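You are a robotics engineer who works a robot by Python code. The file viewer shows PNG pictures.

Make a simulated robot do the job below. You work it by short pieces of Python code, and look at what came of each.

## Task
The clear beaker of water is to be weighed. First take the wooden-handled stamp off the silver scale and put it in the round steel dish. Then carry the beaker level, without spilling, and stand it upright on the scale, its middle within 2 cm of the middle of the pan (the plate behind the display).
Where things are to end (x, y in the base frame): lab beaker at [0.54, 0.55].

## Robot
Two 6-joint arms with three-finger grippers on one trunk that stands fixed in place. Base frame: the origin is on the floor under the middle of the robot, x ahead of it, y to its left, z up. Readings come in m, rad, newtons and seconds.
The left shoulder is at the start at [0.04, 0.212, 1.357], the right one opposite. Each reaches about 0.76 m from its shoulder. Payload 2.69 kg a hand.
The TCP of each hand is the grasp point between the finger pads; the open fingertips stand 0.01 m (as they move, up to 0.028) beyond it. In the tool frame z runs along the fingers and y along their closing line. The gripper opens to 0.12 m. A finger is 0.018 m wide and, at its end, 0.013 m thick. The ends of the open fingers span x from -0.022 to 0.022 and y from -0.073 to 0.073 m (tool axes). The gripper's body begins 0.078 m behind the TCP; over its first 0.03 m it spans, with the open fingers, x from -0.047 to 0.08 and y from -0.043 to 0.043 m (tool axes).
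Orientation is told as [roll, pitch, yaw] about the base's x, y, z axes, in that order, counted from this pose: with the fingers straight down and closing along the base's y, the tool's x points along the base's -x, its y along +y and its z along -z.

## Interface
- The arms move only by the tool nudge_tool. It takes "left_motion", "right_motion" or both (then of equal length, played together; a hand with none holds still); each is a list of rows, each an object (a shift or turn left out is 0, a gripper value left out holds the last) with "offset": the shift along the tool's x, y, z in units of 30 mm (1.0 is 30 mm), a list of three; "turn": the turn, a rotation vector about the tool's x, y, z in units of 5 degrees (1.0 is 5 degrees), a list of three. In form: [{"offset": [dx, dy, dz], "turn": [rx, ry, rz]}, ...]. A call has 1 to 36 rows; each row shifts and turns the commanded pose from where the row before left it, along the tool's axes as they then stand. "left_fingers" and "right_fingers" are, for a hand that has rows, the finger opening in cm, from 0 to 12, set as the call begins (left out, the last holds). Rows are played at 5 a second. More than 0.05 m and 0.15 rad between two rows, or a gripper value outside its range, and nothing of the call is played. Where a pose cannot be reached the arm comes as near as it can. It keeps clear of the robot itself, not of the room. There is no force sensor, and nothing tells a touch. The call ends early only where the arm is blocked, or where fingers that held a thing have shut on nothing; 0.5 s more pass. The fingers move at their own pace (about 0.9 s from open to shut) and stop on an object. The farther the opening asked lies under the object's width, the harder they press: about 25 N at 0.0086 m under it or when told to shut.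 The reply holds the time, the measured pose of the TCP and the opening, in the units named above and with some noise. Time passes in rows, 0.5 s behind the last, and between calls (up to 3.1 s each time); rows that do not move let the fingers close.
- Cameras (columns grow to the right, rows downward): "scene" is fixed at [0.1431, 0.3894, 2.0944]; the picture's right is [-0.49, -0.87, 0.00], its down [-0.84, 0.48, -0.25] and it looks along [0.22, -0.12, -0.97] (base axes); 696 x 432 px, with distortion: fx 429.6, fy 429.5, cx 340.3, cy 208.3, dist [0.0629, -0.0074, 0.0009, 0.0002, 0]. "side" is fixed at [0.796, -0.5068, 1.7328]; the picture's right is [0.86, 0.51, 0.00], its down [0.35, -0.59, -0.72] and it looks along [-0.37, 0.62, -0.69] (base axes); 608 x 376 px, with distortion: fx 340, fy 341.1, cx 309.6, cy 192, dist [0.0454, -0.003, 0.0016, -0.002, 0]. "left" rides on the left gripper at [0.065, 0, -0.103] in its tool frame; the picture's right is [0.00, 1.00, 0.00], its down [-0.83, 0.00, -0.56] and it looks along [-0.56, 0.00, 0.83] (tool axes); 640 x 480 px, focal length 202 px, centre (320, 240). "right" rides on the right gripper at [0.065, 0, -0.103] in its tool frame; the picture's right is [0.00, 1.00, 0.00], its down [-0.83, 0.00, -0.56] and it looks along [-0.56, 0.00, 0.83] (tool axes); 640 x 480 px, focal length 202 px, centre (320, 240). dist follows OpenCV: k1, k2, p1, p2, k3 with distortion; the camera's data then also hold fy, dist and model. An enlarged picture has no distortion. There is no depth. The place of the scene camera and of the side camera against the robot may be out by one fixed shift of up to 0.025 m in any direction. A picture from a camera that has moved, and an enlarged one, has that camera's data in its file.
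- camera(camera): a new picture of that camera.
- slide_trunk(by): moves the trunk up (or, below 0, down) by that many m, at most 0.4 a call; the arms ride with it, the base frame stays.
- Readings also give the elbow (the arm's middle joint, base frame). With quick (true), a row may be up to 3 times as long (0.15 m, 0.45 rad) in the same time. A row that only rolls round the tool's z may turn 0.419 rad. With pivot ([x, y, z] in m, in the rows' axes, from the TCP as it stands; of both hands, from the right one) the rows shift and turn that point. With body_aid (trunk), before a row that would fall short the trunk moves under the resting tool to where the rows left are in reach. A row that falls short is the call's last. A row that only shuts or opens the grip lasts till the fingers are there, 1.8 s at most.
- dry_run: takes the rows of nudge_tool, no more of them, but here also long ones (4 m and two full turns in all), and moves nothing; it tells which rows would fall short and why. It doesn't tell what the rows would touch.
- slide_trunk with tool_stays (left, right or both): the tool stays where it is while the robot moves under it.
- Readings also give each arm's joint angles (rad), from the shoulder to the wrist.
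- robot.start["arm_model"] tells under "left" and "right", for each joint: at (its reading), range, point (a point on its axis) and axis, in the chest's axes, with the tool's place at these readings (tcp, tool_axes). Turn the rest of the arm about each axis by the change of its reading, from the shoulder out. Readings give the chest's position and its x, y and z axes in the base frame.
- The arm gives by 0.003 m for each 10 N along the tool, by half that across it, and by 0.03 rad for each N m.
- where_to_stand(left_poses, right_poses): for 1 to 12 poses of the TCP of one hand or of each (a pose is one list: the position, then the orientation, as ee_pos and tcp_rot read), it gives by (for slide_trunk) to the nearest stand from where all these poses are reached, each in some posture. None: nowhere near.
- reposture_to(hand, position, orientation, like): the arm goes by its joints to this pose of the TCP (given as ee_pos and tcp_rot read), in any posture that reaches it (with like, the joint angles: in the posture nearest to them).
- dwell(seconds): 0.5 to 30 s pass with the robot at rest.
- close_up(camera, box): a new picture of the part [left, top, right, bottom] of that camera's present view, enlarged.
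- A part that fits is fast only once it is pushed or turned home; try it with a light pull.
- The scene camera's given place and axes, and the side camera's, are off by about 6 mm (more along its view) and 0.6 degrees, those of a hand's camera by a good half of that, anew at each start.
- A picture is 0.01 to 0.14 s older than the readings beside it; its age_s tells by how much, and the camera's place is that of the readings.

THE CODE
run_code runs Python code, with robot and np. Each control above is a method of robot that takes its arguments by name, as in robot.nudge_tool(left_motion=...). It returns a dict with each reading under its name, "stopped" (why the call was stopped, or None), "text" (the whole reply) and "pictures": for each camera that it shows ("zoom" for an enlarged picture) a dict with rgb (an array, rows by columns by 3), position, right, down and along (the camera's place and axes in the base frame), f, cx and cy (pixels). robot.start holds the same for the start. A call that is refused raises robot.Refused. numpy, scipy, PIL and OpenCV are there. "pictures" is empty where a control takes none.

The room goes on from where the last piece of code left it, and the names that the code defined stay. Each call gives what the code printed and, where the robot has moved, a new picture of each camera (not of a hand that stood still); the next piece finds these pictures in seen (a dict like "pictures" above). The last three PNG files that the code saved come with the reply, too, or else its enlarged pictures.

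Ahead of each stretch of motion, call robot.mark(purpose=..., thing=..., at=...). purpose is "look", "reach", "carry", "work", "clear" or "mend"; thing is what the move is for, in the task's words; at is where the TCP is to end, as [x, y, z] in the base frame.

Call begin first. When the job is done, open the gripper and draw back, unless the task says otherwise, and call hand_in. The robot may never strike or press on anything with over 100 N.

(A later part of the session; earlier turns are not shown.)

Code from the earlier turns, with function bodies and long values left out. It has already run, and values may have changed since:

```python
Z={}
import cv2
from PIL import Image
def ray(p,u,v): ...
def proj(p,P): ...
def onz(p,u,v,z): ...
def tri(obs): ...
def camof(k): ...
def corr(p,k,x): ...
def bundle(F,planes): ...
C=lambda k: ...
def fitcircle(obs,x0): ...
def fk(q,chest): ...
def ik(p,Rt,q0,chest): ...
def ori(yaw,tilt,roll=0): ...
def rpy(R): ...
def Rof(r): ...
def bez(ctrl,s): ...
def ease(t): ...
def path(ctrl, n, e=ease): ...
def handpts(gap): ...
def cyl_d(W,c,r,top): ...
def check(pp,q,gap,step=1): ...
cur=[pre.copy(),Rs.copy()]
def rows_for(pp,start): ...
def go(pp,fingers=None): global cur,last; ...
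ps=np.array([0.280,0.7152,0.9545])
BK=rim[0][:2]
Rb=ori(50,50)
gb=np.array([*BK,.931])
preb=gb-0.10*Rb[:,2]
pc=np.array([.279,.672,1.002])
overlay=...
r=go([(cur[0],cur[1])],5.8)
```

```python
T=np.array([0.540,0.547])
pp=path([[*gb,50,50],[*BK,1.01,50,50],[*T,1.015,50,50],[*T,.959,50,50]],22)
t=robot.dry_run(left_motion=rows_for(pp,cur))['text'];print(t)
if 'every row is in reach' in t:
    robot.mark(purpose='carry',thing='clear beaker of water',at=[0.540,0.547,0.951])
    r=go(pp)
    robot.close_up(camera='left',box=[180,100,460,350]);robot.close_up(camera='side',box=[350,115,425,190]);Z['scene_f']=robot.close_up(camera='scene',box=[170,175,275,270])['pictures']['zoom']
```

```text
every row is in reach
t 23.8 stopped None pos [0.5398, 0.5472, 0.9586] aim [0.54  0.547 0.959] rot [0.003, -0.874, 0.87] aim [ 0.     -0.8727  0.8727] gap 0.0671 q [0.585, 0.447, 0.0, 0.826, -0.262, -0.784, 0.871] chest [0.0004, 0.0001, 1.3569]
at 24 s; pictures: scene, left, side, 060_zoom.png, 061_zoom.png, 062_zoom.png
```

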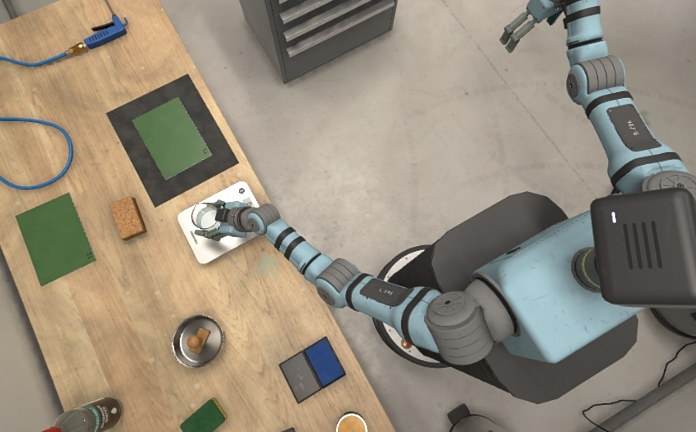

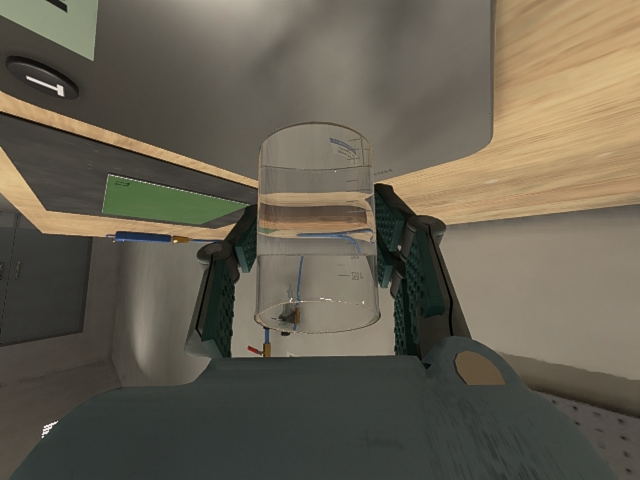

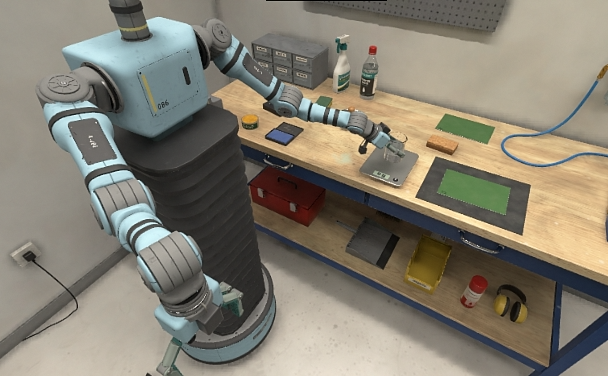

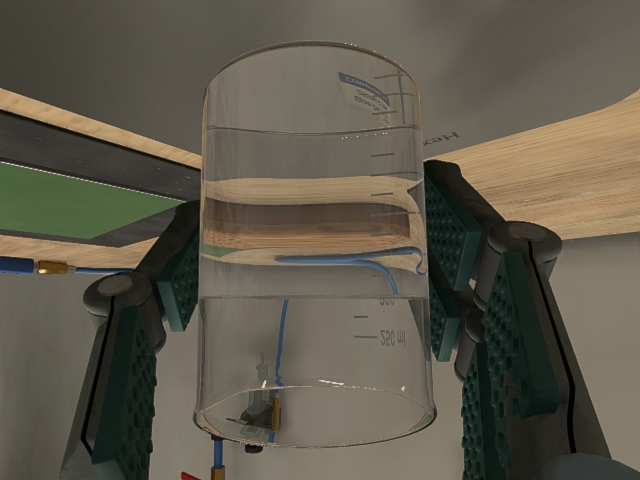

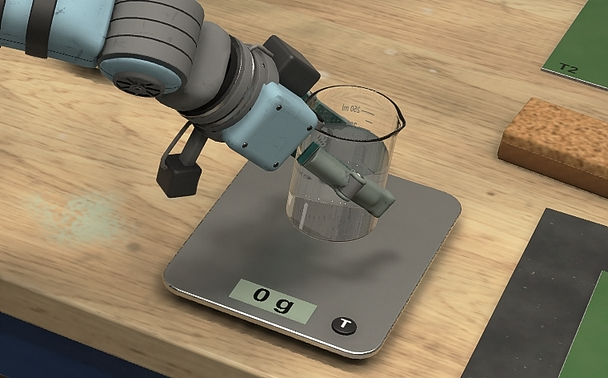

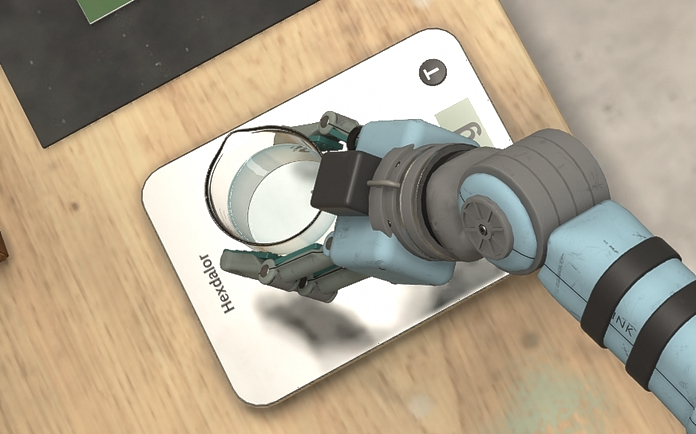

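```python
pl=np.array([0.540,0.5475,0.950])
r=go(path([[*cur[0],50,50],[*pl,50,50]],4))
robot.close_up(camera='side',box=[350,115,425,190])
```

```text
t 25.1 stopped None pos [0.5406, 0.5479, 0.9494] aim [0.54   0.5475 0.95  ] rot [0.001, -0.874, 0.87] aim [ 0.     -0.8727  0.8727] gap 0.0671 q [0.599, 0.438, 0.0, 0.768, -0.284, -0.74, 0.89] chest [0.0005, 0.0001, 1.3569]
at 25 s; pictures: scene, left, side, 065_zoom.png
```

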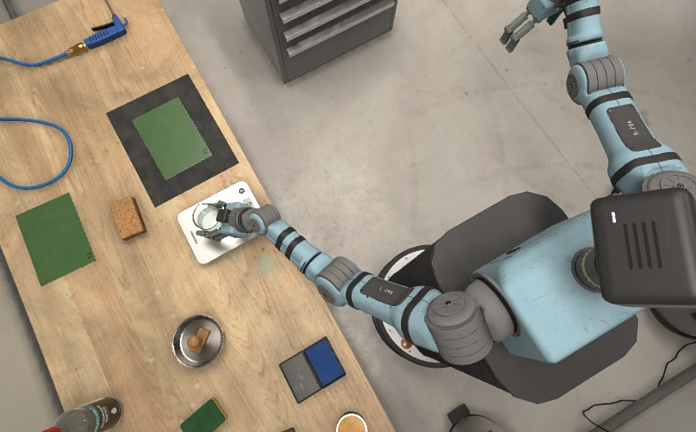

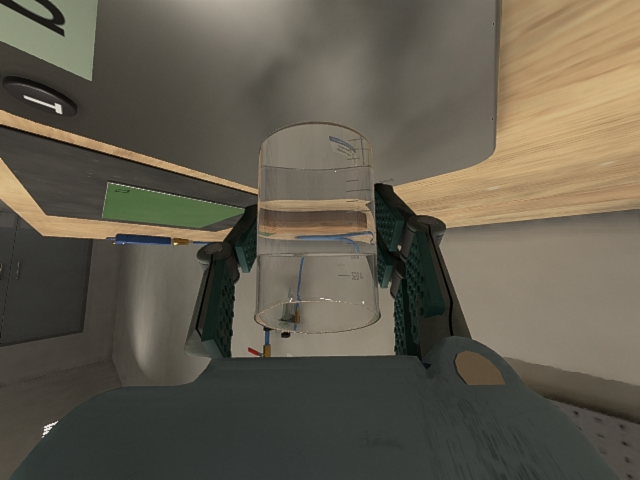

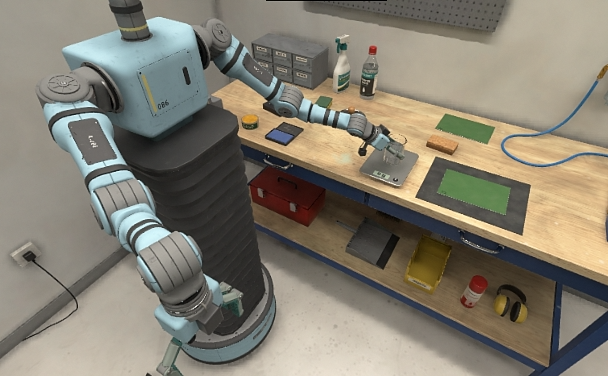

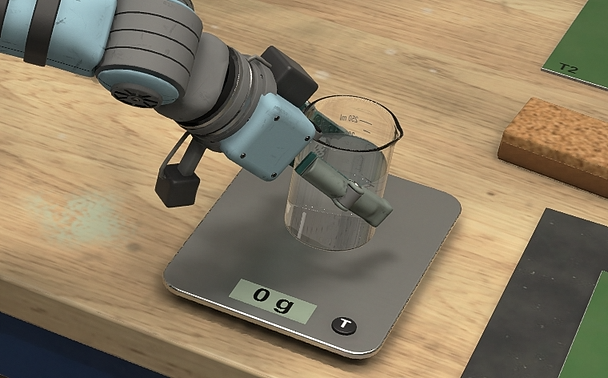

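```python
pl=np.array([0.540,0.5475,0.948])
r=go(path([[*cur[0],50,50],[*pl,50,50]],2))
robot.close_up(camera='side',box=[350,115,425,190])
```

```text
t 25.9 stopped None pos [0.5401, 0.5473, 0.9485] aim [0.54   0.5475 0.948 ] rot [0.001, -0.874, 0.87] aim [ 0.     -0.8727  0.8727] gap 0.0671 q [0.606, 0.436, 0.0, 0.749, -0.291, -0.728, 0.894] chest [-0.0, -0.0003, 1.3569]
at 26 s; pictures: scene, side, 068_zoom.png
```

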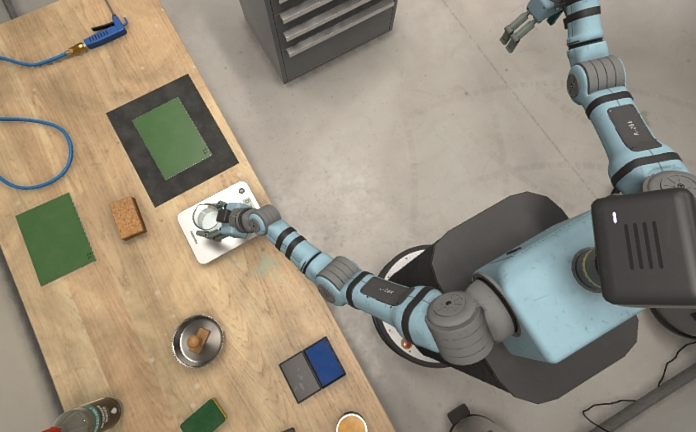

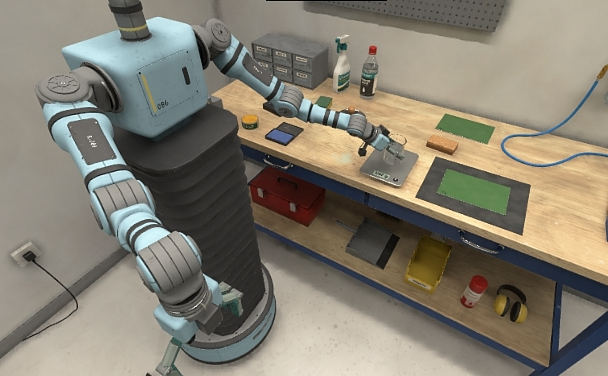

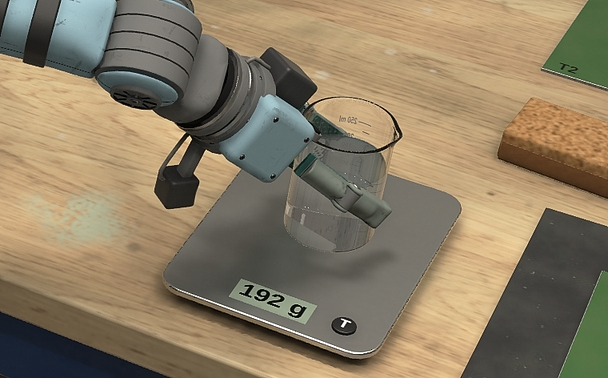

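```python
back=pl-0.16*Rb[:,2]+[0,0,0.01]
pp=path([[*pl,50,50],[*back,50,50]],9)
t=robot.dry_run(left_motion=rows_for(pp,cur))['text'];print(t)
robot.mark(purpose='clear',thing='clear beaker of water',at=back.tolist())
r=go([(cur[0],cur[1])],11.0)
if 'every row is in reach' in t and r['left_finger_gap']>0.1:
    r=go(pp)
Z['side_z']=robot.close_up(camera='side',box=[325,95,430,192])['pictures']['zoom']
Z['scene_z']=robot.close_up(camera='scene',box=[170,175,275,270])['pictures']['zoom']
Z['left_z']=robot.close_up(camera='left',box=[190,50,450,250])['pictures']['zoom']
for k in ('side_z','scene_z','left_z'):
    overlay(C(k),[(.54,.547,.9945,.0347),(.54,.547,.8997,.0335)],k+'.png')
```

```text
every row is in reach
t 26.6 stopped None pos [0.5393, 0.5466, 0.9484] aim [0.54   0.5475 0.948 ] rot [0.0, -0.871, 0.87] aim [ 0.     -0.8727  0.8727] gap 0.1101 q [0.606, 0.435, 0.0, 0.747, -0.288, -0.73, 0.892] chest [-0.0001, -0.0004, 1.3569]
t 28.8 stopped None pos [0.461, 0.4524, 1.0615] aim [0.4612 0.4536 1.0608] rot [0.0, -0.871, 0.87] aim [ 0.     -0.8727  0.8727] gap 0.1101 q [0.25, 0.461, 0.0, 1.857, -0.194, -1.527, 0.84] chest [-0.0001, -0.0004, 1.3569]
at 29 s; pictures: scene, left, side, side_z.png, scene_z.png, left_z.png
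```

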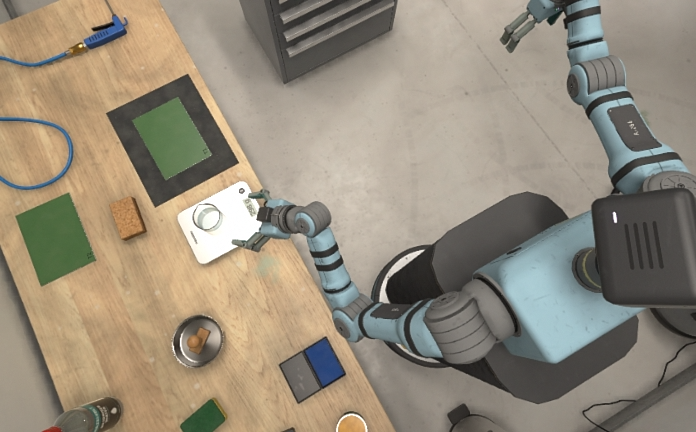

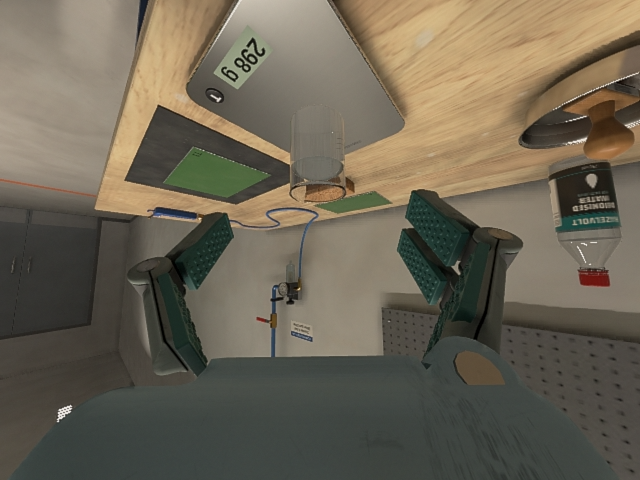

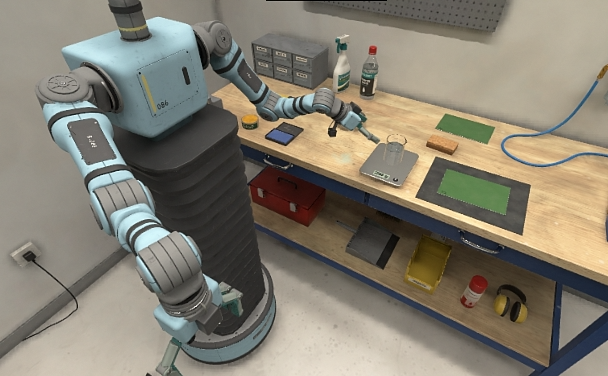

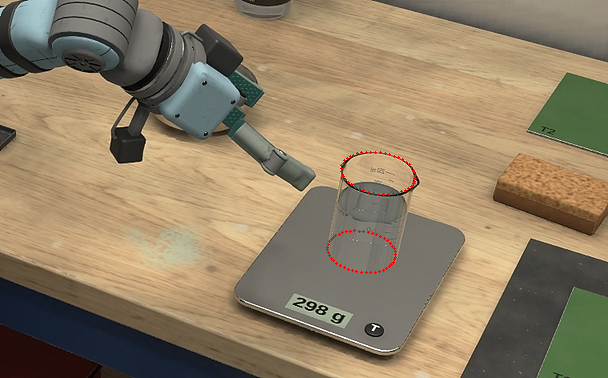

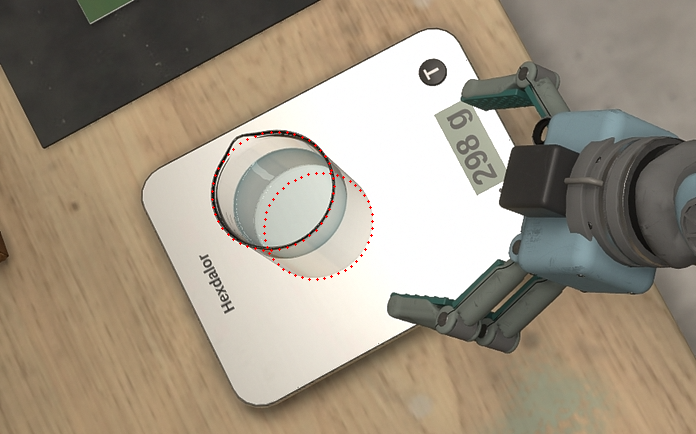

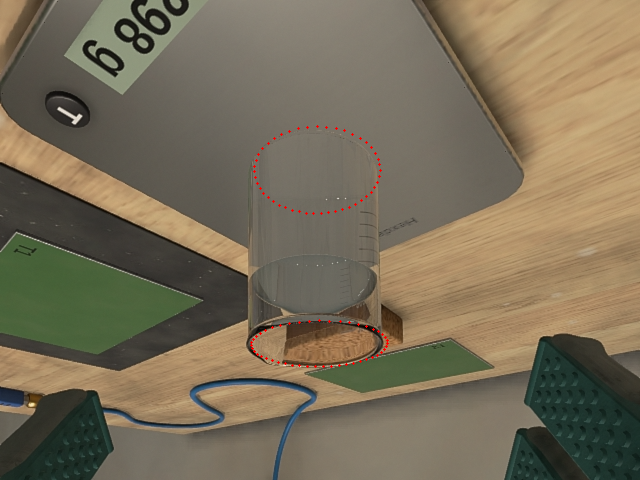

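Request:
hand_in()

```text
Handed in.
```

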